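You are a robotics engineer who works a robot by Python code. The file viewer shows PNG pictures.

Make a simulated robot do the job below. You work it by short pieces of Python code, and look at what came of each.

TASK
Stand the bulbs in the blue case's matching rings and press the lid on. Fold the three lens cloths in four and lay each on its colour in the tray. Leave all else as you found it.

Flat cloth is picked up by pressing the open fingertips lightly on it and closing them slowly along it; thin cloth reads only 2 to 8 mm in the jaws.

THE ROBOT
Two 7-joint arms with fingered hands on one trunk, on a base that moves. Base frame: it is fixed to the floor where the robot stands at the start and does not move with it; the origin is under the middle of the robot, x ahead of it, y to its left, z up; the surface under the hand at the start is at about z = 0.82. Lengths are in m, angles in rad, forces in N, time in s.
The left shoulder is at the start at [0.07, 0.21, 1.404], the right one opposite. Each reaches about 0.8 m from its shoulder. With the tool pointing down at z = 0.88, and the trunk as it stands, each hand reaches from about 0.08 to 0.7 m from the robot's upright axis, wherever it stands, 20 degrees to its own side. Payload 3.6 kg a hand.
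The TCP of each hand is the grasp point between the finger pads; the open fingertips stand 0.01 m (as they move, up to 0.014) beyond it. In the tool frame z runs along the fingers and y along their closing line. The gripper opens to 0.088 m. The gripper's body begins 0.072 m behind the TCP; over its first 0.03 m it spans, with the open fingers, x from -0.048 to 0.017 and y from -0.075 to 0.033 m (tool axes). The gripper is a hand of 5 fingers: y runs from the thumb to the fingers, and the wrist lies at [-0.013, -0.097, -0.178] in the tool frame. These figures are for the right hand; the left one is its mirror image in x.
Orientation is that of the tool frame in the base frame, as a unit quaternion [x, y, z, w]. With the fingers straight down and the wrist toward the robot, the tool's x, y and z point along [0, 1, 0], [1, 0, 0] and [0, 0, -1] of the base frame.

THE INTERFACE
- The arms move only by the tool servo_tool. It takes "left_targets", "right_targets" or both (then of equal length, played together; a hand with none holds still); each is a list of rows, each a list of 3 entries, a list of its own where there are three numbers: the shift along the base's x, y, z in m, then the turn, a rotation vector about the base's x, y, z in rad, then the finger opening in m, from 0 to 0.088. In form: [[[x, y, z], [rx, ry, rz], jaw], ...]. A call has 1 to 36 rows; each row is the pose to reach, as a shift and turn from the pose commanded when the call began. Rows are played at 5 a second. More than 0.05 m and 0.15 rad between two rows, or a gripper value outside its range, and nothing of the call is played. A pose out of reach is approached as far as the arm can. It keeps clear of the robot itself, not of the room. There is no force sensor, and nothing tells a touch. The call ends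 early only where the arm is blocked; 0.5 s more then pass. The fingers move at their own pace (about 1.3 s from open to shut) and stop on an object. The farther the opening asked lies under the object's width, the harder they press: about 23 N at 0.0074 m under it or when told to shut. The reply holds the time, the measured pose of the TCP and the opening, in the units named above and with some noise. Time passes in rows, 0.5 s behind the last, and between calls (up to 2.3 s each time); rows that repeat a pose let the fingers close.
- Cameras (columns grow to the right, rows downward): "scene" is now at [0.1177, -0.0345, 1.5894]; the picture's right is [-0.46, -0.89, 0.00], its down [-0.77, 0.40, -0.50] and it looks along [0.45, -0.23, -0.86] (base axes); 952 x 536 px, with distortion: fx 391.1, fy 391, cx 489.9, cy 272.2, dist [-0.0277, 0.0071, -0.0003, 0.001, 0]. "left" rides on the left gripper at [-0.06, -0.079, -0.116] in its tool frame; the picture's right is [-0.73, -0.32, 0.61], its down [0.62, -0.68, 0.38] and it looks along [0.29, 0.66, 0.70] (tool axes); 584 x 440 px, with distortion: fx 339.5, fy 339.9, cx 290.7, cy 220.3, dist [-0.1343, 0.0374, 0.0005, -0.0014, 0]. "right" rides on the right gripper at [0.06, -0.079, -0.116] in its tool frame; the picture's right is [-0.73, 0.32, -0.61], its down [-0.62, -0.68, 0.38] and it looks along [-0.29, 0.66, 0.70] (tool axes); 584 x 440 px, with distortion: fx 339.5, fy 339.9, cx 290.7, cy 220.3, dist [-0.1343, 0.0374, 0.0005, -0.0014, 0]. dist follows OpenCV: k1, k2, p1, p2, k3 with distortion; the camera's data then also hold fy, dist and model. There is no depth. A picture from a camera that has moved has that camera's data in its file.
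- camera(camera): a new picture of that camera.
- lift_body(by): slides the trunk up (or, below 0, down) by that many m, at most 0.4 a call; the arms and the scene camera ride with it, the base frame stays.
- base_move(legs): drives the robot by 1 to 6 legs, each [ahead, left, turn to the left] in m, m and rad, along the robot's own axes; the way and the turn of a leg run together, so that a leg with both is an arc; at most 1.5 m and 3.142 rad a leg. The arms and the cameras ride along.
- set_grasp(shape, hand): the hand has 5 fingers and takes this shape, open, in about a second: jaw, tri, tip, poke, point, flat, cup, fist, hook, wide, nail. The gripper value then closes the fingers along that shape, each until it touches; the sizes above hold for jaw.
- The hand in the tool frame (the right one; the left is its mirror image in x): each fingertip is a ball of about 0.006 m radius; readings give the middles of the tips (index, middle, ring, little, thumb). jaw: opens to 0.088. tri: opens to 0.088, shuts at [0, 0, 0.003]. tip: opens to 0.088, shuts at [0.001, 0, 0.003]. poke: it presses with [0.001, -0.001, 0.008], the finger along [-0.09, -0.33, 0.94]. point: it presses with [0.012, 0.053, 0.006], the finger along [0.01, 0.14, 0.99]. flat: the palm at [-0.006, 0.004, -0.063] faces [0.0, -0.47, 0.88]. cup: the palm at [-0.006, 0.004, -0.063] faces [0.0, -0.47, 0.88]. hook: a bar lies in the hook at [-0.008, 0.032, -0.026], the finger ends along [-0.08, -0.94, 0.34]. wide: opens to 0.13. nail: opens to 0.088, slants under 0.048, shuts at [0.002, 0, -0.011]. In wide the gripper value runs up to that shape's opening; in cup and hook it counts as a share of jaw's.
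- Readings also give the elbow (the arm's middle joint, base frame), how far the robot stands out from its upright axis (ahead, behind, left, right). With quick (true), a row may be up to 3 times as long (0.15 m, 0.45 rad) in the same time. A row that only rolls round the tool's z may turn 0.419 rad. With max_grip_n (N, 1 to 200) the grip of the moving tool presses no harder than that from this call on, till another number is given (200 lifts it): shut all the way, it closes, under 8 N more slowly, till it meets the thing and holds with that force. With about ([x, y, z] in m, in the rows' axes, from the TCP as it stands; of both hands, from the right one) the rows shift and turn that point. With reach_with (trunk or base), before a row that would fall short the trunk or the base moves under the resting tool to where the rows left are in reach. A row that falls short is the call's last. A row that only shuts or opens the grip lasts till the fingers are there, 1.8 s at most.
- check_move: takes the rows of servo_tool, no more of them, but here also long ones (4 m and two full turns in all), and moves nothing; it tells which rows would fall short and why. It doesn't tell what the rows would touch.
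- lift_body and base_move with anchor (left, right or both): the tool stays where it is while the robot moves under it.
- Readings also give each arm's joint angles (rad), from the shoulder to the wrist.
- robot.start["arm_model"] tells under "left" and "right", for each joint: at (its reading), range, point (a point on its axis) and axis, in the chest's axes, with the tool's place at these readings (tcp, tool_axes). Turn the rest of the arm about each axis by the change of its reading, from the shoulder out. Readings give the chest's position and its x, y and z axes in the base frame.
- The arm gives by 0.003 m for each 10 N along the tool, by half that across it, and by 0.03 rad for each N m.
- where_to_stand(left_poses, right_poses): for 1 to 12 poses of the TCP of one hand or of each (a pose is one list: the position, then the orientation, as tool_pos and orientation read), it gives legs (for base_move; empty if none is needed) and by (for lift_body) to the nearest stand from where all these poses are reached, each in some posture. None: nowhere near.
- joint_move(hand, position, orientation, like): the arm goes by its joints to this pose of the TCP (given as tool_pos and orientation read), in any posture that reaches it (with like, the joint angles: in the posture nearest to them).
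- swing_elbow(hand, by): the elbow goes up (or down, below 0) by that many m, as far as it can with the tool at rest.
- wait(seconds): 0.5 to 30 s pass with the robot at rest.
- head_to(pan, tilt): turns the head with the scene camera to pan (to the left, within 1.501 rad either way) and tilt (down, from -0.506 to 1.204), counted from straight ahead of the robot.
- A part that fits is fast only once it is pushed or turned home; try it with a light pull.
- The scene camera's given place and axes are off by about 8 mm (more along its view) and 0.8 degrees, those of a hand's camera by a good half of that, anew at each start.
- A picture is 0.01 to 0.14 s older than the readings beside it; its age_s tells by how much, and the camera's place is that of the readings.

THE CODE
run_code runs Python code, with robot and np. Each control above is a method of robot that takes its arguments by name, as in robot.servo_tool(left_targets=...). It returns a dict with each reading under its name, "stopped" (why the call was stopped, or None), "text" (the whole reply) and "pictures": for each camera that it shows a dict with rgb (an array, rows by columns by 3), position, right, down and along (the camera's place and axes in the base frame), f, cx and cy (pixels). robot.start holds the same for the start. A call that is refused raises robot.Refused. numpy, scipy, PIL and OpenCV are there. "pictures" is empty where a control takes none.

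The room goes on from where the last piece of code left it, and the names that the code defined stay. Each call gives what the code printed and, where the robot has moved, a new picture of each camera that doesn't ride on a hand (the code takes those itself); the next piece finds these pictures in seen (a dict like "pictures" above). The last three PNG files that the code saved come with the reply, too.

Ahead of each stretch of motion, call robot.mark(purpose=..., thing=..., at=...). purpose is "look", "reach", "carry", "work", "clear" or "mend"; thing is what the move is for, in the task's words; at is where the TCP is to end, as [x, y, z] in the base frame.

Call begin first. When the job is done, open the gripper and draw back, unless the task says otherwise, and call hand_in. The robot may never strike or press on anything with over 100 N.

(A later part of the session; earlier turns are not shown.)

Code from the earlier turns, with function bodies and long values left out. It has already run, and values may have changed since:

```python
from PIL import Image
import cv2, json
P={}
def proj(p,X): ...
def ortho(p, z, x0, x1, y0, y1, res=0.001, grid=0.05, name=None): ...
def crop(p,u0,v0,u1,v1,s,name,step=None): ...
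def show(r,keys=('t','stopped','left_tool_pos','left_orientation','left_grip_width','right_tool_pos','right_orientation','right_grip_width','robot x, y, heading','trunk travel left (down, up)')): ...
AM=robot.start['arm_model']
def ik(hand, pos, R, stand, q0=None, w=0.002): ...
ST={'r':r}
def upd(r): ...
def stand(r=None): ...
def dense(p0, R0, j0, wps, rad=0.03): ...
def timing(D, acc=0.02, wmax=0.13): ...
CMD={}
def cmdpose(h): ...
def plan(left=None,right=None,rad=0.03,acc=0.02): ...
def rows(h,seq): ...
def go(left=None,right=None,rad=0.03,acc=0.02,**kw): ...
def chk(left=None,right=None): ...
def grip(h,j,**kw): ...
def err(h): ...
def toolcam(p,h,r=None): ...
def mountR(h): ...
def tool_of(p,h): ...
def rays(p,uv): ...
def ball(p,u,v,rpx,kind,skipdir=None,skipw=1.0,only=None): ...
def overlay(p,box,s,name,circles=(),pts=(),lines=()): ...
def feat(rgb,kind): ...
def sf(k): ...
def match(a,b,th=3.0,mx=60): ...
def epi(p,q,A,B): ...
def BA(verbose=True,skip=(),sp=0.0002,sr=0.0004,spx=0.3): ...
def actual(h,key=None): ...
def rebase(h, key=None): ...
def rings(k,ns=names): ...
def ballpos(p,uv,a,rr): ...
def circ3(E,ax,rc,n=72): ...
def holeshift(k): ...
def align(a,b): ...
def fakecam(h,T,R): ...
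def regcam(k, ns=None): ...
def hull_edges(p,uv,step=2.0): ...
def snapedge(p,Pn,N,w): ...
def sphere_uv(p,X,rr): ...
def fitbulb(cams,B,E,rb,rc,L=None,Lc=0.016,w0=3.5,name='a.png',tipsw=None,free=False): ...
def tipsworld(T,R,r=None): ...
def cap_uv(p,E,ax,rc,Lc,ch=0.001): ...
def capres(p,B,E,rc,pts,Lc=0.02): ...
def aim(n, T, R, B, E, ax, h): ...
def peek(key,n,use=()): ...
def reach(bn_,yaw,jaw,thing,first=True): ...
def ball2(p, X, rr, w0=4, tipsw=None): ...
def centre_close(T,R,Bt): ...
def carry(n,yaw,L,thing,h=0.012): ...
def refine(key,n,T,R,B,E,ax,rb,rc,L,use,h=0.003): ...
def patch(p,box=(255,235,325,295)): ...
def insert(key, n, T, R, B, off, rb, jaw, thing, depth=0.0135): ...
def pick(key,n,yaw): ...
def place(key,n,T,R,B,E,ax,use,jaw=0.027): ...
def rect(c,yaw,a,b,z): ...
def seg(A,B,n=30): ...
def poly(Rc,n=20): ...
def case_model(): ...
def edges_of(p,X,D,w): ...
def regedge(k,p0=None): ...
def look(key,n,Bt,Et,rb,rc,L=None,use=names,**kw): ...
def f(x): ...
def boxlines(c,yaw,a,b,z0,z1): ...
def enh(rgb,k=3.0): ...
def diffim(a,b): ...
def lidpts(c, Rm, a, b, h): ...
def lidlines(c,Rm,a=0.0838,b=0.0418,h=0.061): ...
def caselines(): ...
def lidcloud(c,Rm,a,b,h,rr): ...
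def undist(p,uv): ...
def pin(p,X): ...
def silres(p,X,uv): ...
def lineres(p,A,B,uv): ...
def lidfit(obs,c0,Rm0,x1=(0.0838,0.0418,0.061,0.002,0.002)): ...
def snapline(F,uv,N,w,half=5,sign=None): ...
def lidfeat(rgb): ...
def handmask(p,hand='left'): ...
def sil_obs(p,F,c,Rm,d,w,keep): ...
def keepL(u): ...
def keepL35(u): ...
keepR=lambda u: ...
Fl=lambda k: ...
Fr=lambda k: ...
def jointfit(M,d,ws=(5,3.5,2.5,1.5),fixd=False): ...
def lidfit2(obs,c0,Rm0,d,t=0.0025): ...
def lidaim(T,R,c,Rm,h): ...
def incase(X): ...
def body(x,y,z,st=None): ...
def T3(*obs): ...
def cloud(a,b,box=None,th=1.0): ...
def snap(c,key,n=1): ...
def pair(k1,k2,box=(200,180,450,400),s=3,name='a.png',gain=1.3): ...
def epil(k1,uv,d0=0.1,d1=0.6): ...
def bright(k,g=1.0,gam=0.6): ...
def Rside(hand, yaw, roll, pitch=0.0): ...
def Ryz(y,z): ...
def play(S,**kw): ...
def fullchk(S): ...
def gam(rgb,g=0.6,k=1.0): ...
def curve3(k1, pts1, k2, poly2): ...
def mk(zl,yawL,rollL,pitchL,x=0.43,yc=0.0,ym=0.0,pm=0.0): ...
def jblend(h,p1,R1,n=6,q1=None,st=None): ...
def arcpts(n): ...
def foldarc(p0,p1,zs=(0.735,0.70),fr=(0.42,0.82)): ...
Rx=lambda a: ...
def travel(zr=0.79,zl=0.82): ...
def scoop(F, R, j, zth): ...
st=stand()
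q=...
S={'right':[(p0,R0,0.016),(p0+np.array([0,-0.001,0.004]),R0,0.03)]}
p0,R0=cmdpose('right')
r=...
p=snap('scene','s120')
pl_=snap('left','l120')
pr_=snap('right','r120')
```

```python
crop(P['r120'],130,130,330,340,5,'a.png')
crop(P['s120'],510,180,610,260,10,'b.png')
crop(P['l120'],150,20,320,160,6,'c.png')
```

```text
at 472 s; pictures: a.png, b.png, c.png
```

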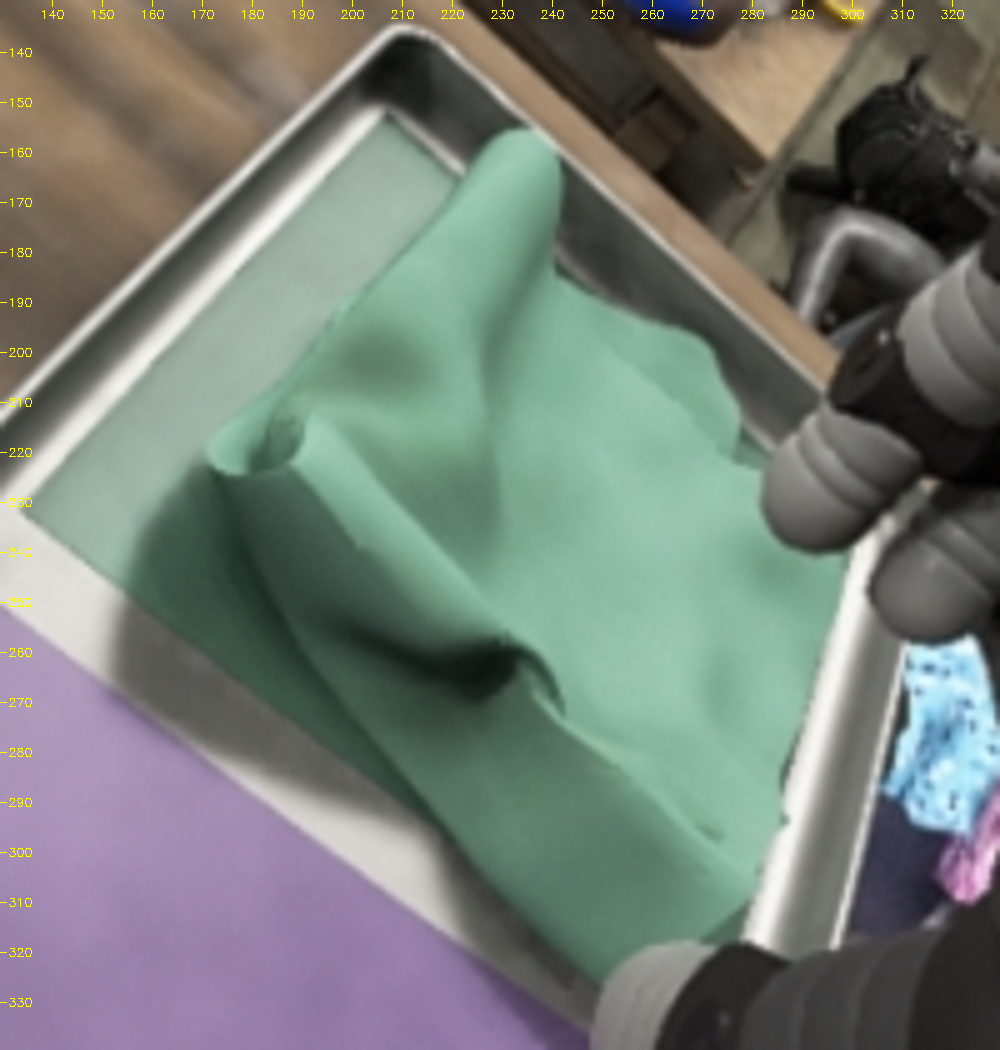

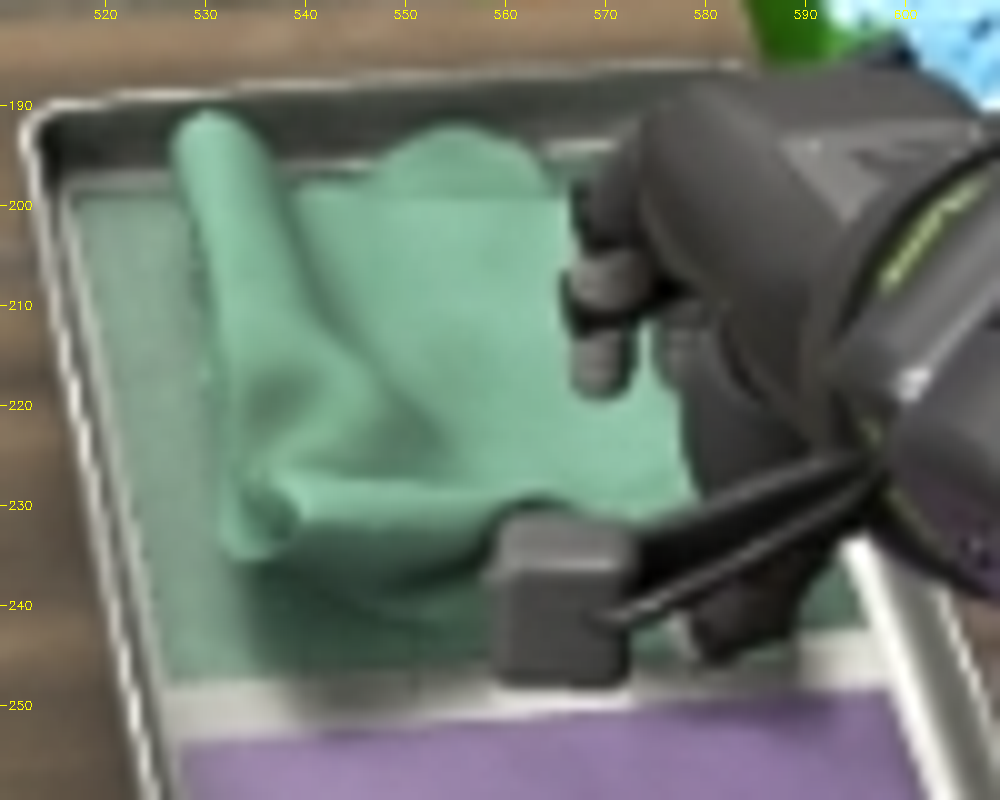

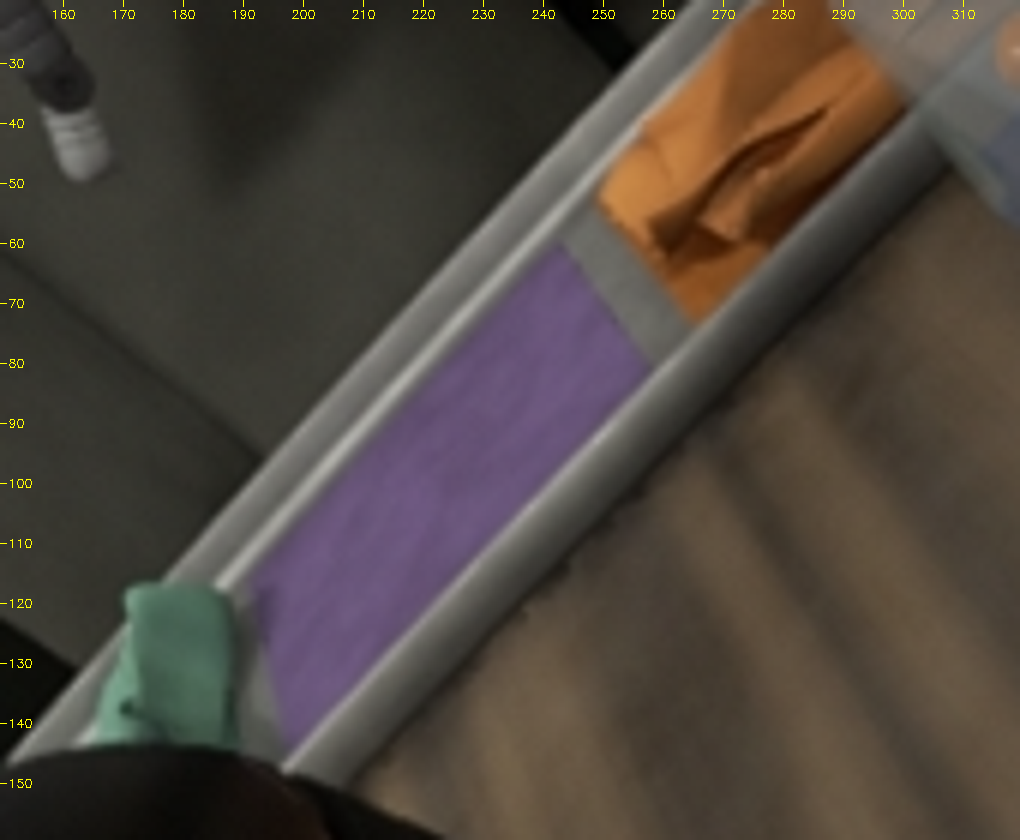

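```python
for n,a,b in [('tube tip',(233,155.5),(530.5,190.8)),('ridge',(191,212),(538.5,227.5)),('outer',(172,220),(533,234.5)),('dimple',(231,256.5),(563,229.3)),('peek',(267,196),(555,192.3)),('field corner',(207,152),(517,198.7)),('field near left',(134,232),(526,248.5))]:
    print(n,T3(('r120',*a),('s120',*b)))
```

```text
tube tip (array([-0.2694,  1.113 ,  0.6783]), np.float64(3.1))
ridge (array([-0.2754,  0.991 ,  0.6937]), np.float64(1.2))
outer (array([-0.2812,  1.0023,  0.6608]), np.float64(0.4))
dimple (array([-0.2302,  0.9784,  0.6955]), np.float64(3.2))
peek (array([-0.2084,  1.1235,  0.6587]), np.float64(2.0))
field corner (array([-0.2945,  1.1225,  0.6508]), np.float64(0.3))
field near left (array([-0.2988,  0.9811,  0.6442]), np.float64(0.4))
at 472 s; pictures: none, as the robot has not moved
```

```python
ks=list(P.keys());print(ks[-60:])
for k in ks[-45:]:
    r=P[k].get('r',{});print(k,r.get('t'),np.round(r.get('right_tool_pos',[0]),3),np.round(r.get('left_tool_pos',[0]),3))
```

```text
['r99', 's100', 'l100', 's101', 'l101', 'l102', 's103', 'l103', 'r103', 's104', 'l104', 'r104', 's105', 'l105', 'r105', 's106', 'l106', 'r106', 's107', 'l107', 'r107', 'r108', 'l108', 's108', 'r109', 'l109', 's109', 'r110', 'l110', 's110', 'r111', 's111', 'l111', 'r112', 's112', 'l112', 'r113', 's113', 'l113', 'r114', 's114', 'l114', 'r115', 's115', 'l115', 's116', 'l116', 'r116', 's117', 'l117', 'r117', 's118', 'l118', 'r118', 's119', 'l119', 'r119', 's120', 'l120', 'r120']
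s106 425.6 [-0.594  0.853  0.666] [-0.795  0.859  0.662]
l106 425.6 [-0.594  0.853  0.666] [-0.795  0.859  0.662]
r106 425.6 [-0.594  0.853  0.666] [-0.795  0.859  0.662]
s107 431.3 [-0.558  0.83   0.771] [-0.932  0.821  0.758]
l107 431.3 [-0.558  0.83   0.771] [-0.932  0.821  0.758]
r107 431.3 [-0.558  0.83   0.771] [-0.932  0.821  0.758]
r108 439.8 [-0.69   0.828  0.655] [-0.932  0.821  0.758]
l108 439.8 [-0.69   0.828  0.655] [-0.932  0.821  0.758]
s108 439.8 [-0.69   0.828  0.655] [-0.932  0.821  0.758]
r109 441.7 [-0.69   0.827  0.717] [-0.932  0.821  0.758]
l109 441.7 [-0.69   0.827  0.717] [-0.932  0.821  0.758]
s109 441.7 [-0.69   0.827  0.717] [-0.932  0.821  0.758]
r110 443.6 [-0.689  0.829  0.803] [-0.932  0.821  0.758]
l110 443.6 [-0.689  0.829  0.803] [-0.932  0.821  0.758]
s110 443.6 [-0.689  0.829  0.803] [-0.932  0.821  0.758]
r111 452.2 [-0.22   1.056  0.724] [-0.705  0.849  0.757]
s111 452.2 [-0.22   1.056  0.724] [-0.705  0.849  0.757]
l111 452.2 [-0.22   1.056  0.724] [-0.705  0.849  0.757]
r112 454.7 [-0.222  1.102  0.793] [-0.705  0.849  0.757]
s112 454.7 [-0.222  1.102  0.793] [-0.705  0.849  0.757]
l112 454.7 [-0.222  1.102  0.793] [-0.705  0.849  0.757]
r113 457.9 [-0.205  1.118  0.804] [-0.705  0.849  0.757]
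s113 457.9 [-0.205  1.118  0.804] [-0.705  0.849  0.757]
l113 457.9 [-0.205  1.118  0.804] [-0.705  0.849  0.757]
r114 461.7 [-0.225  0.955  0.737] [-0.705  0.849  0.757]
s114 461.7 [-0.225  0.955  0.737] [-0.705  0.849  0.757]
l114 461.7 [-0.225  0.955  0.737] [-0.705  0.849  0.757]
r115 463.3 [-0.23   0.9    0.724] [-0.705  0.849  0.757]
s115 463.3 [-0.23   0.9    0.724] [-0.705  0.849  0.757]
l115 463.3 [-0.23   0.9    0.724] [-0.705  0.849  0.757]
s116 463.3 [-0.23   0.9    0.724] [-0.705  0.849  0.757]
l116 463.3 [-0.23   0.9    0.724] [-0.705  0.849  0.757]
r116 463.3 [-0.23   0.9    0.724] [-0.705  0.849  0.757]
s117 465.0 [-0.228  0.872  0.672] [-0.705  0.849  0.757]
l117 465.0 [-0.228  0.872  0.672] [-0.705  0.849  0.757]
r117 465.0 [-0.228  0.872  0.672] [-0.705  0.849  0.757]
s118 466.4 [-0.224  0.94   0.672] [-0.705  0.849  0.757]
l118 466.4 [-0.224  0.94   0.672] [-0.705  0.849  0.757]
r118 466.4 [-0.224  0.94   0.672] [-0.705  0.849  0.757]
s119 468.5 [-0.227  0.998  0.67 ] [-0.705  0.849  0.757]
l119 468.5 [-0.227  0.998  0.67 ] [-0.705  0.849  0.757]
r119 468.5 [-0.227  0.998  0.67 ] [-0.705  0.849  0.757]
s120 471.8 [-0.236  0.899  0.789] [-0.705  0.849  0.757]
l120 471.8 [-0.236  0.899  0.789] [-0.705  0.849  0.757]
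r120 471.8 [-0.236  0.899  0.789] [-0.705  0.849  0.757]
at 472 s; pictures: none, as the robot has not moved
```

```python
def around(k,X,h=0.11,size=400):
    p=P[k];uv=proj(p,np.array([X]))[0];d=np.linalg.norm(np.array(X)-np.array(p['position']));w=int(h/d*p['f'])
    u,v=int(uv[0]),int(uv[1]);im=np.pad(p['rgb'],((400,400),(400,400),(0,0)))[v-w+400:v+w+400,u-w+400:u+w+400]
    im=cv2.resize(im,(size,size),interpolation=cv2.INTER_CUBIC);cv2.putText(im,k,(5,15),0,0.5,(255,255,0),1);return im
rows_=[]
for grp in ([107,110,112,113],[114,115,117,118]):
    for c in 'sl':
        row=[]
        for i in grp:
            t=np.array(P['s%d'%i]['r']['right_tool_pos'])
            X=t+[0,0,-0.05] if i in(110,112,113) else (np.array([-0.69,0.83,0.66]) if i==107 else np.r_[t[0],t[1]+0.05,0.68])
            row.append(gam(around('%s%d'%(c,i),X,0.15 if i==107 else 0.11),0.8,1.0))
        rows_.append(np.hstack(row))
Image.fromarray(np.vstack(rows_[:2])).save('a.png');Image.fromarray(np.vstack(rows_[2:])).save('b.png')
Image.fromarray(np.vstack([np.hstack([P['r%d'%i]['rgb'] for i in g]) for g in ([110,113],[114,115])])).save('c.png')
```

```text
at 472 s; pictures: a.png, b.png, c.png
```

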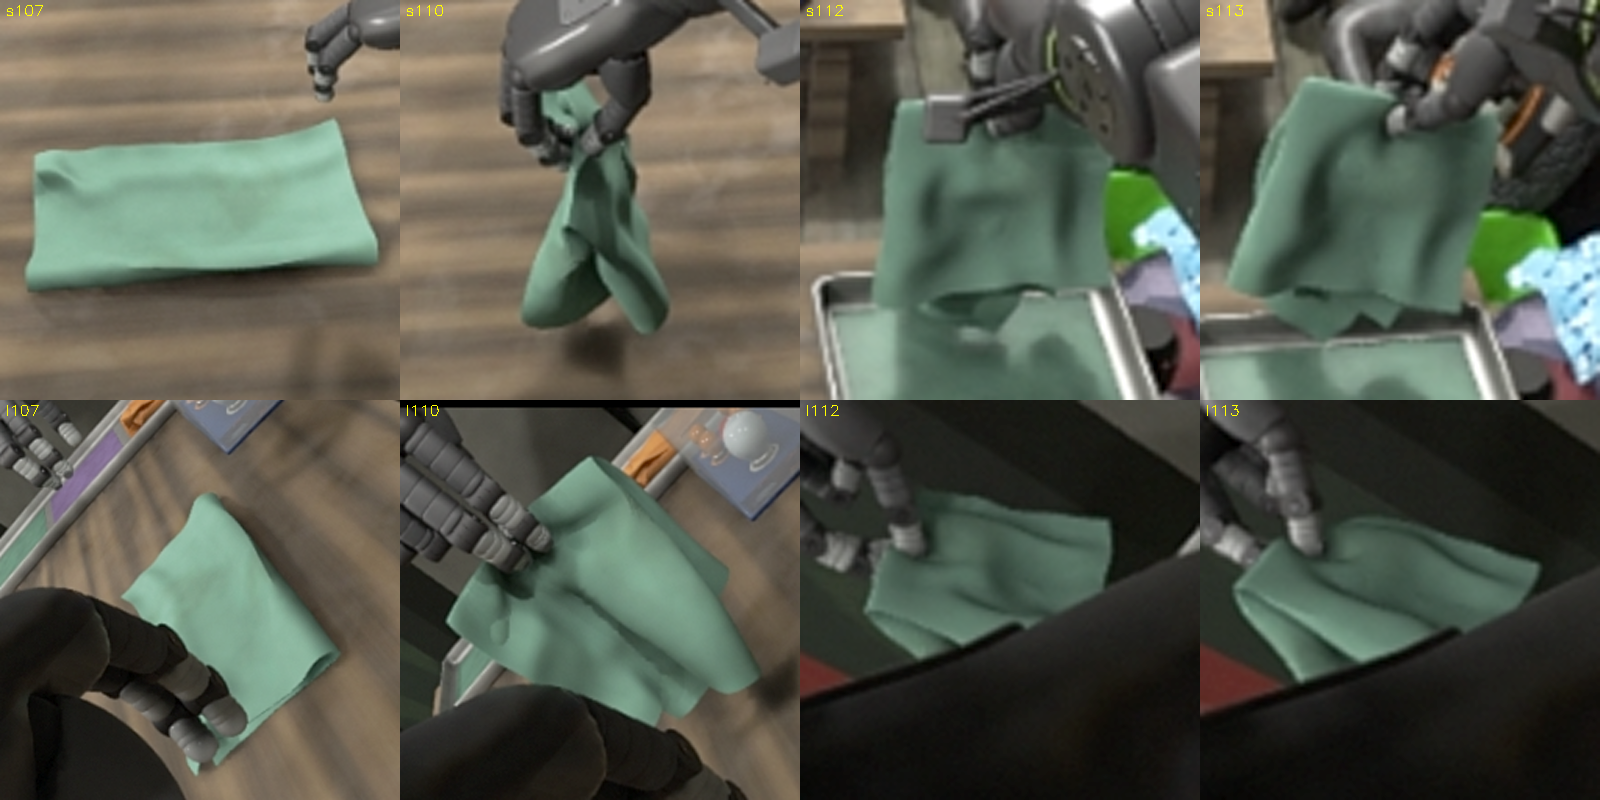

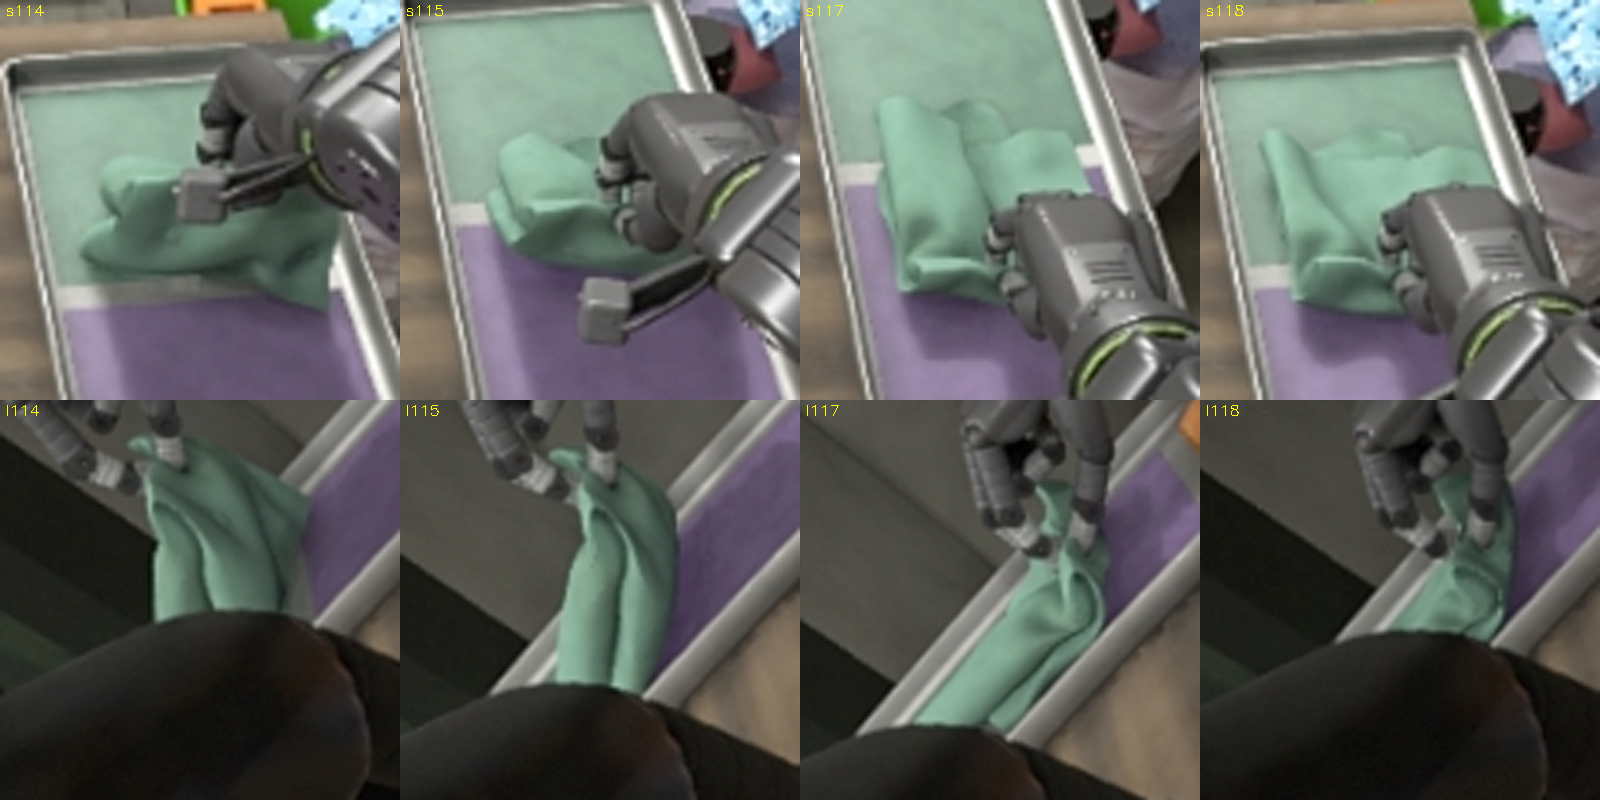

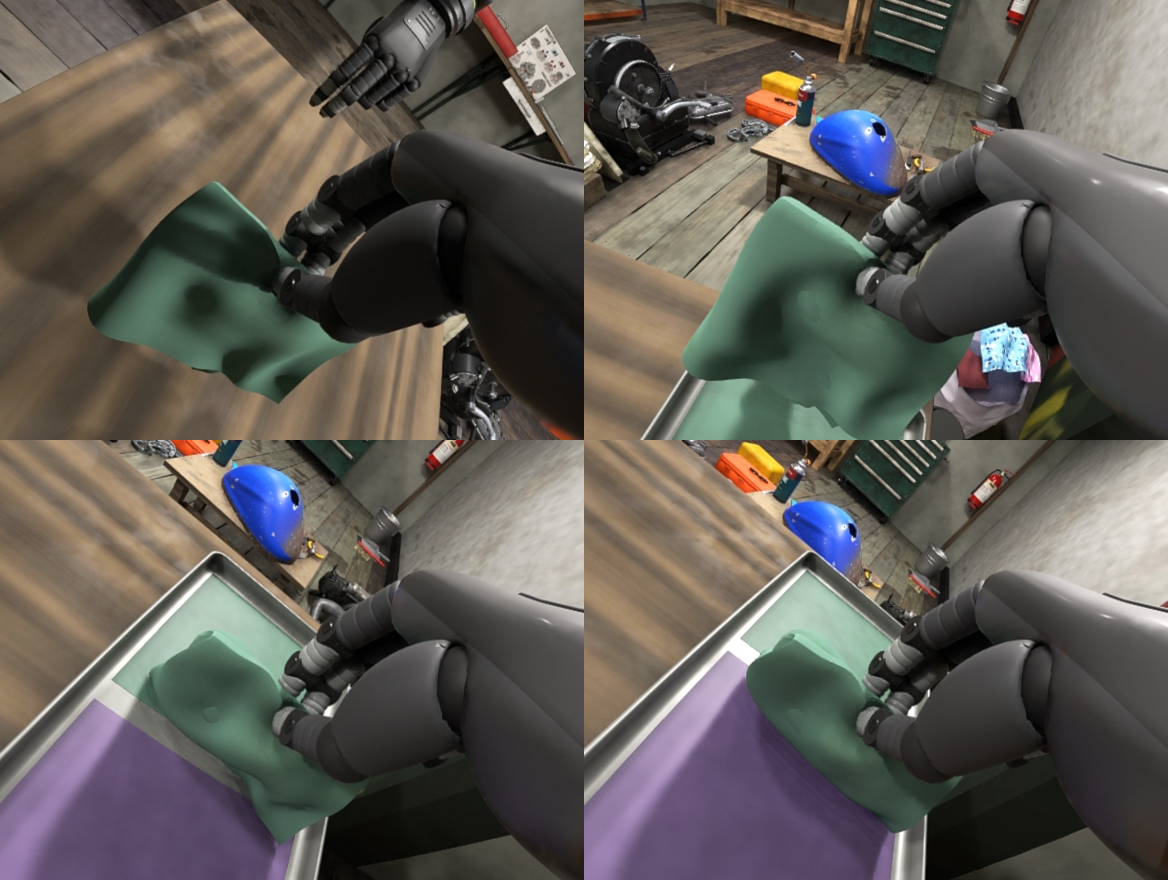

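```python
print(ST['r']['text'])
st=stand();print(st, np.round(AM['right']['range'],2))
q0=np.array(ST['r']['right_joint angles'])
for yaw in (2.4,2.7,3.1):
  for roll in (0,-0.3,-0.5):
    for pos in ([-0.27,1.095,0.668],[-0.275,0.86,0.668]):
        q,e,el=ik('right',pos,Rside('right',yaw,roll,0.0),st,q0);print(yaw,roll,pos,round(e,4),np.round(q,2))
```

```text
t: 471.8
left_tool_pos: [-0.705, 0.8491, 0.7573]
left_orientation: [0.727, 0.687, 0.015, 0.018]
left_grip_width: 0.0439
left_shape: tri
left_fingertips: [[-0.0073, 0.0276, 0.0027], [0.0073, 0.0282, 0.0023], [0.0212, -0.0052, -0.0467], [0.0311, -0.0068, -0.052], [-0.0003, -0.0288, 0.0031]]
left_joint angles: [1.086, 0.998, -1.356, 1.401, 2.056, -1.157, -1.447]
left_elbow: [-0.8986, 0.5961, 1.0072]
right_tool_pos: [-0.2358, 0.8994, 0.7887]
right_orientation: [0.008, 0.995, 0.101, 0.003]
right_grip_width: 0.0392
right_shape: tri
right_fingertips: [[0.0069, 0.0262, 0.003], [-0.0069, 0.0258, 0.0033], [-0.0206, -0.0054, -0.0471], [-0.0305, -0.0071, -0.0521], [-0.0005, -0.026, 0.0017]]
right_joint angles: [0.454, 0.7, -0.616, 1.962, 0.279, -1.225, 0.766]
right_elbow: [-0.0509, 0.5412, 0.8794]
right joints allow a turn about the tool's z of: [0.175, -3.142]
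trunk travel left (down, up): [-0.626, 0.314]
robot x, y, heading: [-0.4478, 0.3502, 1.552]
stands out: [0.604, 0.267, 0.519, 0.472]
chest position: [-0.4493, 0.35, 1.0902]
chest axes: [[0.0152, 0.9999, -0.0026], [-0.9999, 0.0152, -0.0004], [-0.0004, 0.0026, 1.0]]
head pan, tilt: [-0.099, 0.948]
(-0.4478, 0.3502, 1.552, 1.0902) [[-1.15  2.97]
 [-0.4   2.57]
 [-2.57  2.57]
 [ 0.03  2.51]
 [-2.86  2.86]
 [-1.41  1.41]
 [-3.    3.  ]]
2.4 0 [-0.27, 1.095, 0.668] 0.0542 [ 1.09  0.09 -0.62  0.19  1.23 -0.72 -1.15]
2.4 0 [-0.275, 0.86, 0.668] 0.0 [ 0.75  0.82 -1.2   1.59  1.12 -0.69 -0.17]
2.4 -0.3 [-0.27, 1.095, 0.668] 0.0279 [ 1.08  0.06 -0.78  0.2   1.2  -0.54 -1.17]
2.4 -0.3 [-0.275, 0.86, 0.668] 0.0 [ 0.67  0.81 -1.2   1.75  0.54 -0.75  0.14]
2.4 -0.5 [-0.27, 1.095, 0.668] 0.0134 [ 1.06  0.04 -0.9   0.2   1.13 -0.39 -1.11]
2.4 -0.5 [-0.275, 0.86, 0.668] 0.0 [ 0.56  0.77 -1.14  1.81  0.21 -0.84  0.21]
2.7 0 [-0.27, 1.095, 0.668] 0.0714 [ 1.11  0.11 -0.72  0.19  1.39 -0.84 -1.44]
2.7 0 [-0.275, 0.86, 0.668] 0.0 [ 0.81  0.78 -1.23  1.47  1.49 -0.76 -0.71]
2.7 -0.3 [-0.27, 1.095, 0.668] 0.0405 [ 1.08  0.08 -0.64  0.2   1.29 -0.68 -1.6 ]
2.7 -0.3 [-0.275, 0.86, 0.668] 0.0 [ 0.66  0.83 -1.14  1.68  0.95 -0.66 -0.46]
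2.7 -0.5 [-0.27, 1.095, 0.668] 0.0224 [ 1.05  0.07 -0.58  0.2   1.27 -0.56 -1.74]
2.7 -0.5 [-0.275, 0.86, 0.668] 0.0 [ 0.52  0.81 -1.04  1.77  0.57 -0.64 -0.32]
3.1 0 [-0.27, 1.095, 0.668] 0.0956 [ 1.14  0.13 -0.9   0.19  1.56 -0.99 -1.77]
3.1 0 [-0.275, 0.86, 0.668] 0.0 [ 0.96  0.7  -1.37  1.26  1.84 -0.95 -1.28]
3.1 -0.3 [-0.27, 1.095, 0.668] 0.0635 [ 1.09  0.11 -0.67  0.19  1.42 -0.88 -1.98]
3.1 -0.3 [-0.275, 0.86, 0.668] 0.0 [ 0.74  0.81 -1.17  1.52  1.51 -0.74 -1.24]
3.1 -0.5 [-0.27, 1.095, 0.668] 0.0449 [ 1.06  0.11 -0.53  0.2   1.39 -0.8  -2.17]
3.1 -0.5 [-0.275, 0.86, 0.668] 0.0 [ 0.58  0.84 -1.05  1.63  1.3  -0.6  -1.24]
at 472 s; pictures: none, as the robot has not moved
```

```python
for dz in (0.10,0.14):
  st2=(st[0],st[1],st[2],st[3]-dz)
  ql=np.array(ST['r']['left_joint angles']);q,e,el=ik('left',*cmdpose('left'),st2,ql);print('left',round(e,4),np.round(q,2),np.round(el,3))
  q,e,el=ik('right',*cmdpose('right'),st2,q0);print('right',round(e,4),np.round(q,2),np.round(el,3))
  for yaw,roll in ((2.5,-0.45),(2.7,-0.5),(2.8,-0.6)):
    for pos in ([-0.27,1.095,0.670],[-0.27,0.975,0.77],[-0.275,0.86,0.67]):
        q,e,el=ik('right',pos,Rside('right',yaw,roll,0.0),st2,q0);print(dz,yaw,roll,pos,round(e,4),np.round(q,2),np.round(el,3))
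  for pos,pt in (([-0.2,1.10,0.66],0.2),([-0.2,0.86,0.655],0.0),([-0.2,0.86,0.655],0.3)):
        q,e,el=ik('right',pos,Rside('right',1.55,0,pt),st2,q0);print(dz,pt,pos,round(e,4),np.round(q,2),np.round(el,3))
```

```text
left 0.0 [ 1.49  1.09 -1.65  1.53  2.22 -1.2  -1.34] [-0.913  0.598  0.974]
right 0.0 [ 1.59  1.01 -1.74  2.07  0.68 -1.1   1.34] [0.01  0.601 0.989]
0.1 2.5 -0.45 [-0.27, 1.095, 0.67] 0.0 [ 1.17  0.26 -1.12  0.61  1.22 -0.69 -0.88] [-0.178  0.701  0.885]
0.1 2.5 -0.45 [-0.27, 0.975, 0.77] 0.0 [ 1.38  0.79 -1.48  1.64  1.05 -0.85 -0.1 ] [-0.036  0.647  0.95 ]
0.1 2.5 -0.45 [-0.275, 0.86, 0.67] 0.0 [ 0.98  0.95 -1.38  2.02  0.56 -0.88  0.21] [-0.001  0.583  0.883]
0.1 2.7 -0.5 [-0.27, 1.095, 0.67] 0.0 [ 1.16  0.25 -1.02  0.55  1.39 -0.72 -1.29] [-0.18   0.7    0.884]
0.1 2.7 -0.5 [-0.27, 0.975, 0.77] 0.0 [ 1.31  0.81 -1.39  1.62  1.18 -0.8  -0.43] [-0.03   0.639  0.937]
0.1 2.7 -0.5 [-0.275, 0.86, 0.67] 0.0 [ 0.87  0.98 -1.25  2.01  0.69 -0.77 -0.13] [0.004 0.567 0.872]
0.1 2.8 -0.6 [-0.27, 1.095, 0.67] 0.0 [ 1.11  0.3  -0.99  0.65  1.39 -0.69 -1.42] [-0.166  0.692  0.872]
0.1 2.8 -0.6 [-0.27, 0.975, 0.77] 0.0 [ 1.24  0.83 -1.32  1.66  1.14 -0.76 -0.57] [-0.025  0.63   0.924]
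0.1 2.8 -0.6 [-0.275, 0.86, 0.67] 0.0 [ 0.76  0.99 -1.16  2.02  0.65 -0.72 -0.28] [0.006 0.553 0.86 ]
0.1 0.2 [-0.2, 1.1, 0.66] 0.0 [ 1.1   0.37 -1.08  0.7   0.72 -0.63  0.46] [-0.146  0.685  0.87 ]
0.1 0.0 [-0.2, 0.86, 0.655] 0.0 [ 1.11  1.05 -1.53  1.95  0.6  -1.01  1.2 ] [0.017 0.572 0.913]
0.1 0.3 [-0.2, 0.86, 0.655] 0.0 [ 0.5   1.03 -0.97  2.06  0.1  -0.97  1.23] [0.016 0.512 0.843]
left 0.0 [ 1.63  1.09 -1.71  1.55  2.27 -1.24 -1.3 ] [-0.914  0.596  0.956]
right 0.0 [ 1.75  1.01 -1.81  2.08  0.8  -1.11  1.31] [0.01  0.599 0.978]
0.14 2.5 -0.45 [-0.27, 1.095, 0.67] 0.0 [ 1.24  0.33 -1.2   0.74  1.23 -0.75 -0.76] [-0.159  0.702  0.864]
0.14 2.5 -0.45 [-0.27, 0.975, 0.77] 0.0 [ 1.51  0.8  -1.54  1.66  1.14 -0.88 -0.1 ] [-0.034  0.648  0.939]
0.14 2.5 -0.45 [-0.275, 0.86, 0.67] 0.0 [ 1.15  0.99 -1.47  2.09  0.66 -0.91  0.24] [0.006 0.59  0.875]
0.14 2.7 -0.5 [-0.27, 1.095, 0.67] 0.0 [ 1.22  0.33 -1.12  0.7   1.4  -0.77 -1.14] [-0.158  0.701  0.86 ]
0.14 2.7 -0.5 [-0.27, 0.975, 0.77] 0.0 [ 1.44  0.82 -1.45  1.64  1.27 -0.83 -0.43] [-0.027  0.641  0.925]
0.14 2.7 -0.5 [-0.275, 0.86, 0.67] 0.0 [ 1.03  1.02 -1.33  2.07  0.78 -0.81 -0.1 ] [0.012 0.575 0.861]
0.14 2.8 -0.6 [-0.27, 1.095, 0.67] 0.0 [ 1.17  0.37 -1.08  0.78  1.39 -0.73 -1.28] [-0.146  0.693  0.849]
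0.14 2.8 -0.6 [-0.27, 0.975, 0.77] 0.0 [ 1.37  0.85 -1.38  1.68  1.23 -0.8  -0.55] [-0.021  0.633  0.912]
0.14 2.8 -0.6 [-0.275, 0.86, 0.67] 0.0 [ 0.92  1.03 -1.24  2.09  0.73 -0.76 -0.24] [0.015 0.562 0.849]
0.14 0.2 [-0.2, 1.1, 0.66] 0.0 [ 1.17  0.44 -1.16  0.83  0.77 -0.71  0.52] [-0.126  0.686  0.849]
0.14 0.0 [-0.2, 0.86, 0.655] 0.0 [ 1.28  1.08 -1.62  2.02  0.71 -1.04  1.2 ] [0.023 0.574 0.902]
0.14 0.3 [-0.2, 0.86, 0.655] 0.0 [ 0.77  1.13 -1.19  2.14  0.19 -1.02  1.31] [0.03  0.529 0.846]
at 472 s; pictures: none, as the robot has not moved
```

```python
robot.mark(purpose='mend',thing='green lens cloth',at=[-0.262,1.07,0.73])
r=upd(robot.lift_body(by=-0.13,anchor='both'));CMD.clear();show(r)
RT=Rside('right',2.7,-0.5,0.0)
S=plan(right=[(np.array([-0.255,1.065,0.735]),RT,0.045,0.04)])
r=play(S);show(r)
p=snap('scene','s121');pl_=snap('left','l121');pr_=snap('right','r121')
Image.fromarray(np.hstack([pl_['rgb'],pr_['rgb']])).save('b.png')
print(r['right_joint angles'],r['right_elbow'],r['left_elbow'])
```

```text
{'t': 474.2, 'stopped': None, 'left_tool_pos': [-0.7065, 0.8483, 0.7586], 'left_orientation': [0.727, 0.687, 0.015, 0.018], 'left_grip_width': 0.0439, 'right_tool_pos': [-0.2363, 0.9013, 0.7878], 'right_orientation': [0.01, 0.995, 0.099, 0.002], 'right_grip_width': 0.0392, 'robot x, y, heading': [-0.4478, 0.3502, 1.552], 'trunk travel left (down, up)': [-0.496, 0.444]}
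{'t': 477.1, 'stopped': None, 'left_tool_pos': [-0.7062, 0.8482, 0.7581], 'left_orientation': [0.727, 0.687, 0.015, 0.018], 'left_grip_width': 0.0439, 'right_tool_pos': [-0.2549, 1.0643, 0.736], 'right_orientation': [-0.519, 0.819, 0.133, 0.207], 'right_grip_width': 0.0443, 'robot x, y, heading': [-0.4478, 0.3502, 1.552], 'trunk travel left (down, up)': [-0.496, 0.444]}
[1.255, 0.548, -1.157, 1.079, 1.333, -0.86, -0.895] [-0.0959, 0.6801, 0.8844] [-0.9104, 0.5903, 0.9237]
at 477 s; pictures: scene, b.png
```

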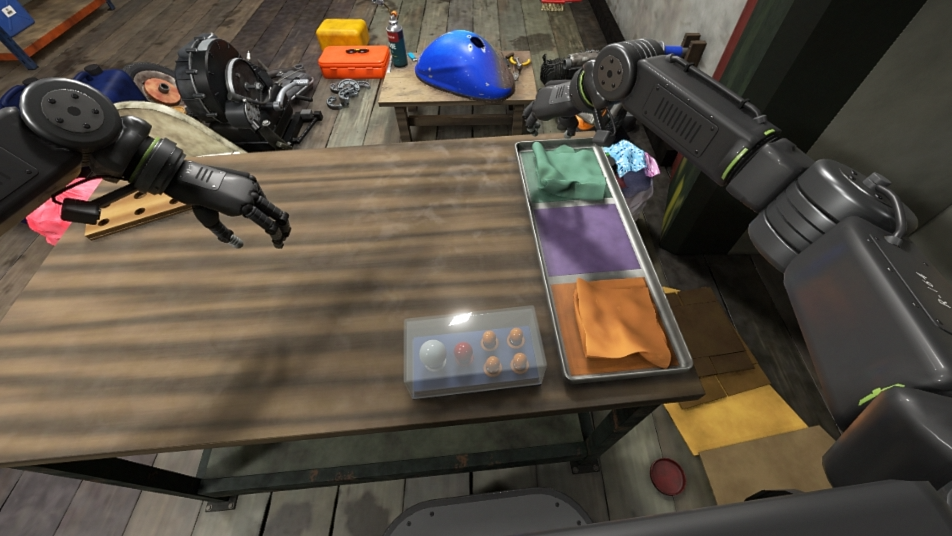

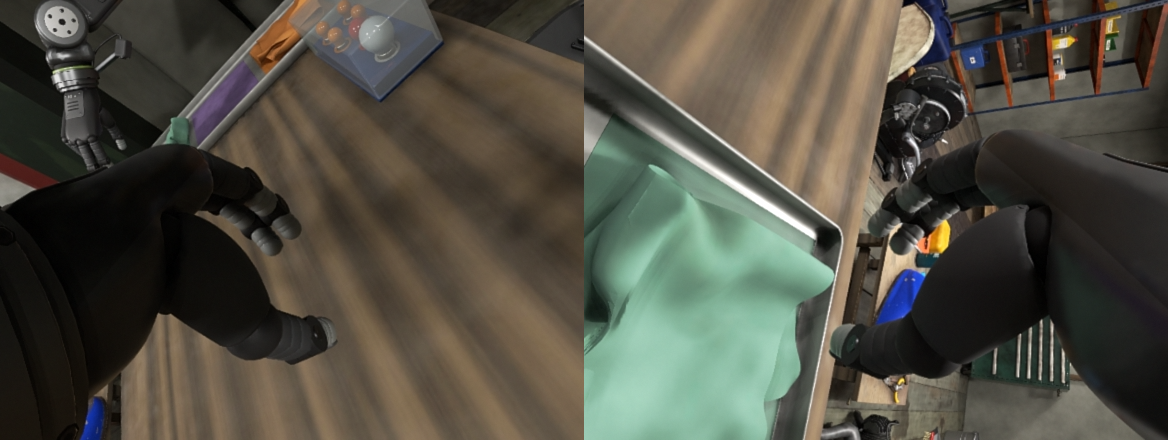

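```python
crop(P['s121'],510,125,630,215,8,'a.png')
crop(P['r121'],0,130,300,440,3,'b.png')
crop(P['s121'],540,260,700,390,6,'c.png')
print(T3(('r121',249,275),('r120',233,155.5),('s121',536,141.5)))
print(T3(('r121',70,166),('r120',172,220)))
print(T3(('r121',103,194),('r120',191,212)))
```

```text
(array([-0.2678,  1.119 ,  0.6734]), np.float64(3.3))
(array([-0.2805,  0.9959,  0.6651]), np.float64(4.8))
(array([-0.2729,  1.0083,  0.6738]), np.float64(3.6))
at 477 s; pictures: a.png, b.png, c.png
```

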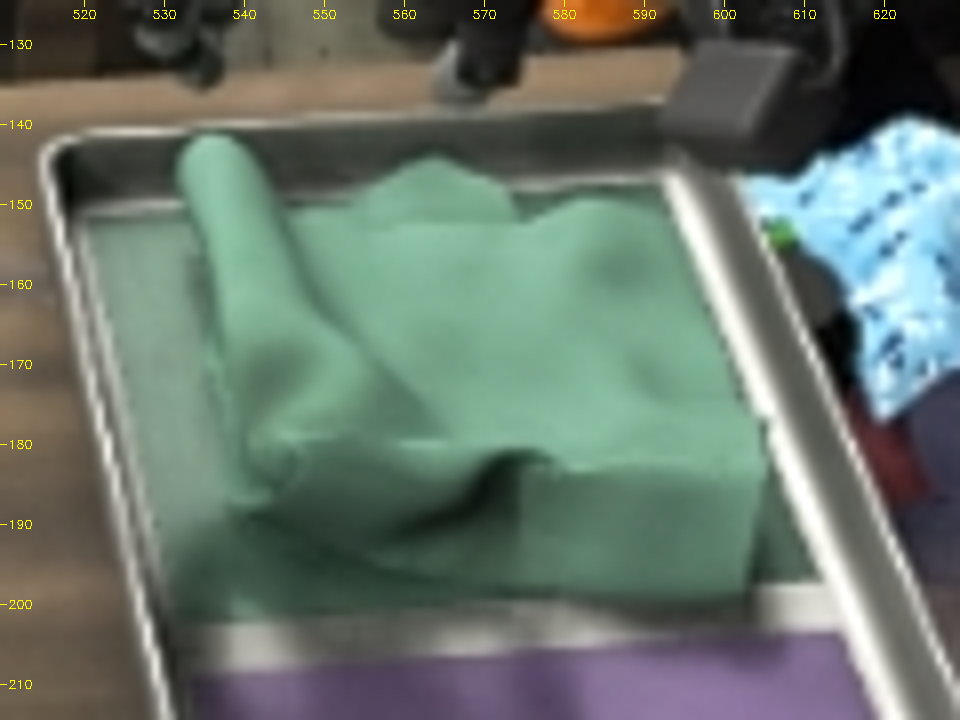

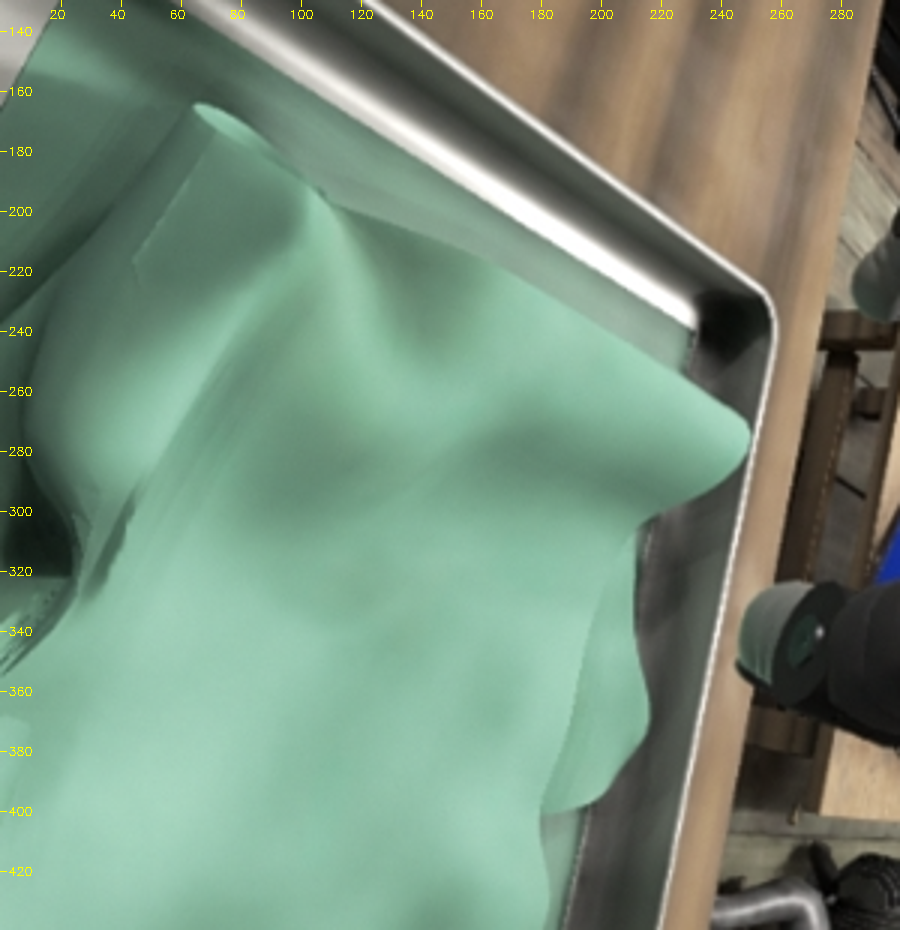

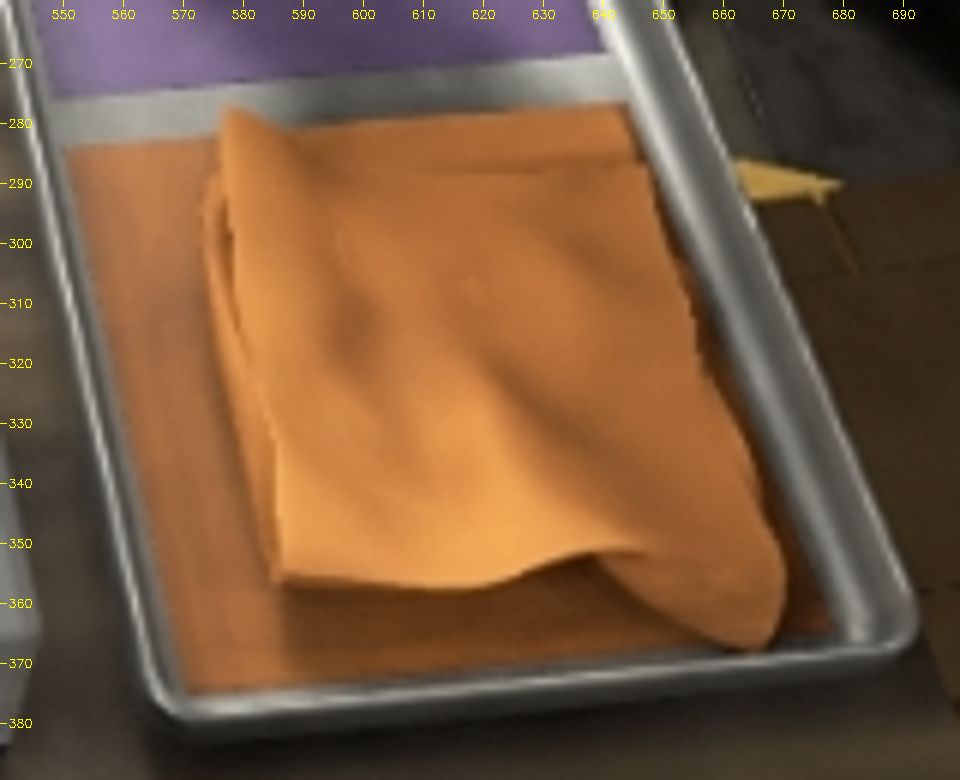

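```python
RT=Rside('right',2.8,-0.55,0.0)
tgt=np.array([-0.2685,1.096,0.6665])
robot.mark(purpose='mend',thing='green lens cloth',at=tgt.tolist())
r=go(right=[(tgt+[0,-0.006,0.03],RT,0.036,0.03),(tgt,RT,0.036,0.012)],rad=0.01);show(r)
pr_=snap('right','r122')
r=play({'right':[(tgt,RT,j) for j in (0.026,0.016,0.008,0.0,0.0)]},max_grip_n=14);show(r)
p=snap('scene','s123');pr2=snap('right','r123')
Image.fromarray(np.hstack([pr_['rgb'],pr2['rgb']])).save('b.png')
crop(p,490,100,630,215,7,'a.png')
```

```text
{'t': 479.5, 'stopped': None, 'left_tool_pos': [-0.7066, 0.8486, 0.758], 'left_orientation': [0.727, 0.687, 0.015, 0.018], 'left_grip_width': 0.0439, 'right_tool_pos': [-0.2676, 1.095, 0.6674], 'right_orientation': [-0.557, 0.785, 0.155, 0.221], 'right_grip_width': 0.0341, 'robot x, y, heading': [-0.4478, 0.3502, 1.552], 'trunk travel left (down, up)': [-0.496, 0.444]}
{'t': 482.1, 'stopped': None, 'left_tool_pos': [-0.7067, 0.8485, 0.758], 'left_orientation': [0.727, 0.687, 0.015, 0.018], 'left_grip_width': 0.0439, 'right_tool_pos': [-0.2677, 1.0949, 0.6675], 'right_orientation': [-0.557, 0.785, 0.155, 0.221], 'right_grip_width': 0.0087, 'robot x, y, heading': [-0.4478, 0.3502, 1.552], 'trunk travel left (down, up)': [-0.496, 0.444]}
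at 482 s; pictures: scene, b.png, a.png
```

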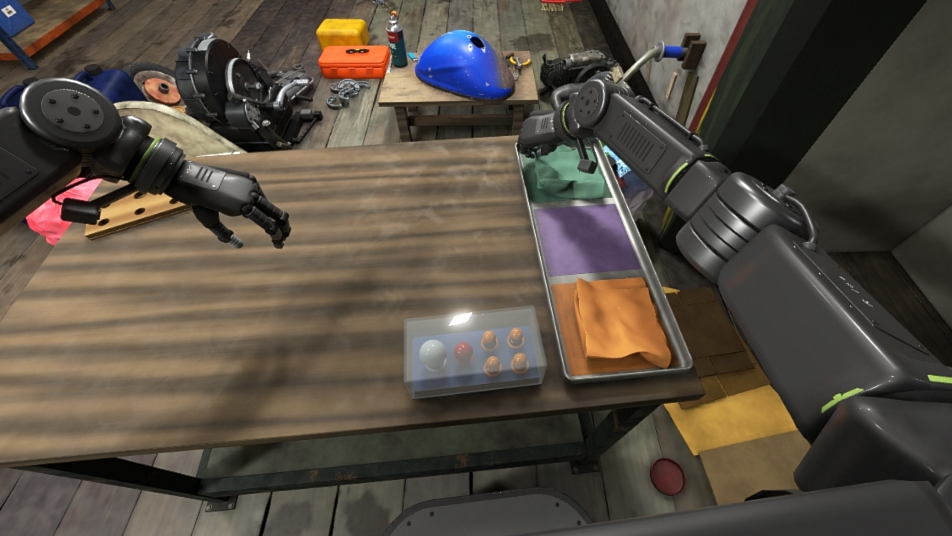

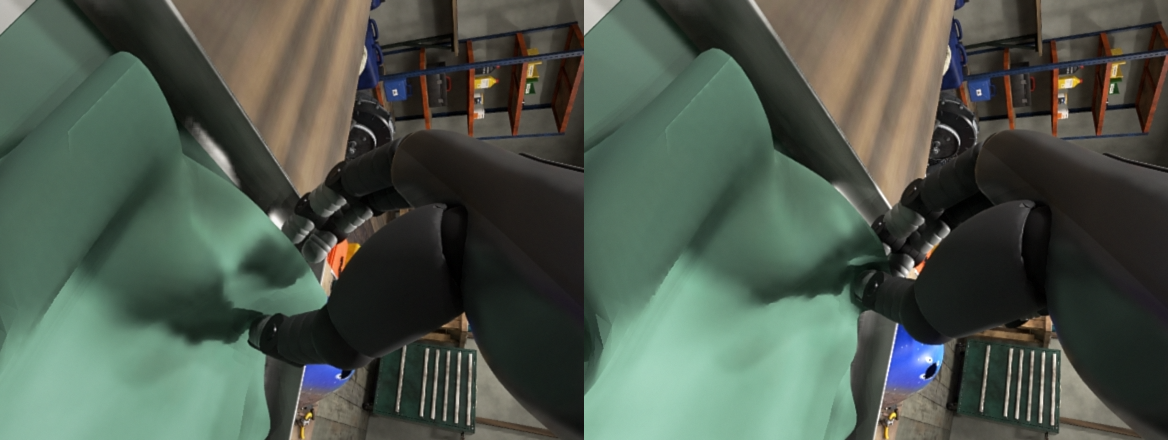

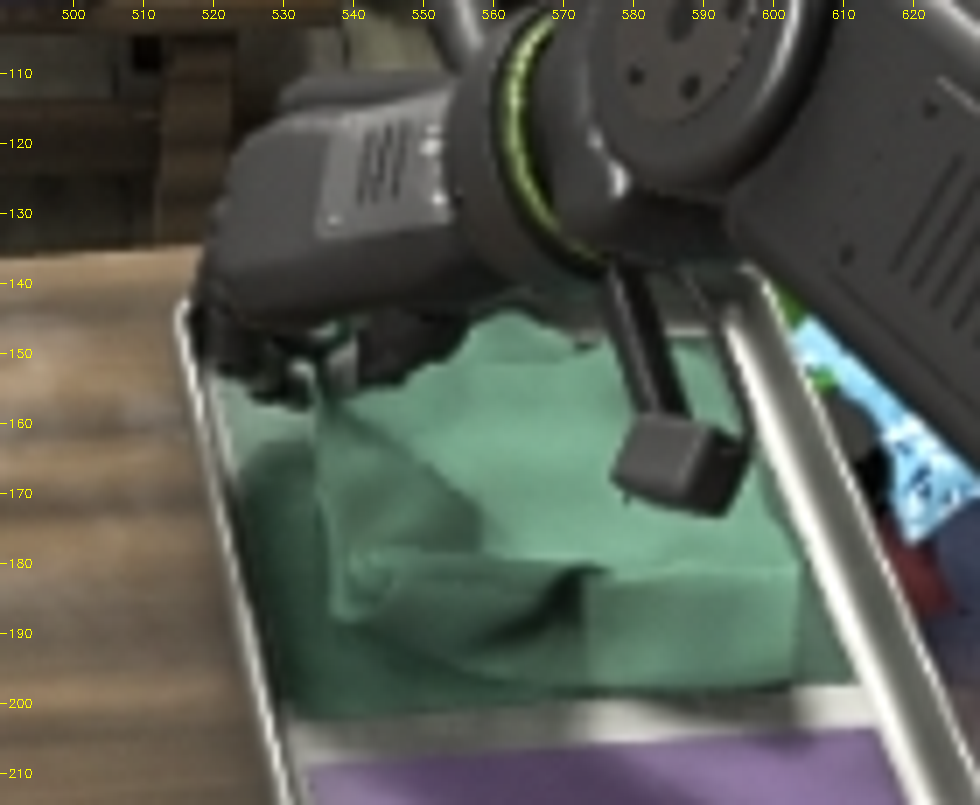

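```python
r=go(right=[(np.array([-0.266,1.083,0.712]),RT,0.0,0.015)]);show(r)
p=snap('scene','s124');pr2=snap('right','r124');pl_=snap('left','l124')
Image.fromarray(np.hstack([pl_['rgb'],pr2['rgb']])).save('b.png')
crop(p,490,100,630,215,7,'a.png')
```

```text
{'t': 483.5, 'stopped': None, 'left_tool_pos': [-0.7066, 0.8485, 0.758], 'left_orientation': [0.727, 0.687, 0.015, 0.018], 'left_grip_width': 0.0439, 'right_tool_pos': [-0.266, 1.082, 0.7123], 'right_orientation': [-0.556, 0.786, 0.156, 0.222], 'right_grip_width': 0.0074, 'robot x, y, heading': [-0.4478, 0.3502, 1.552], 'trunk travel left (down, up)': [-0.496, 0.444]}
at 484 s; pictures: scene, b.png, a.png
```

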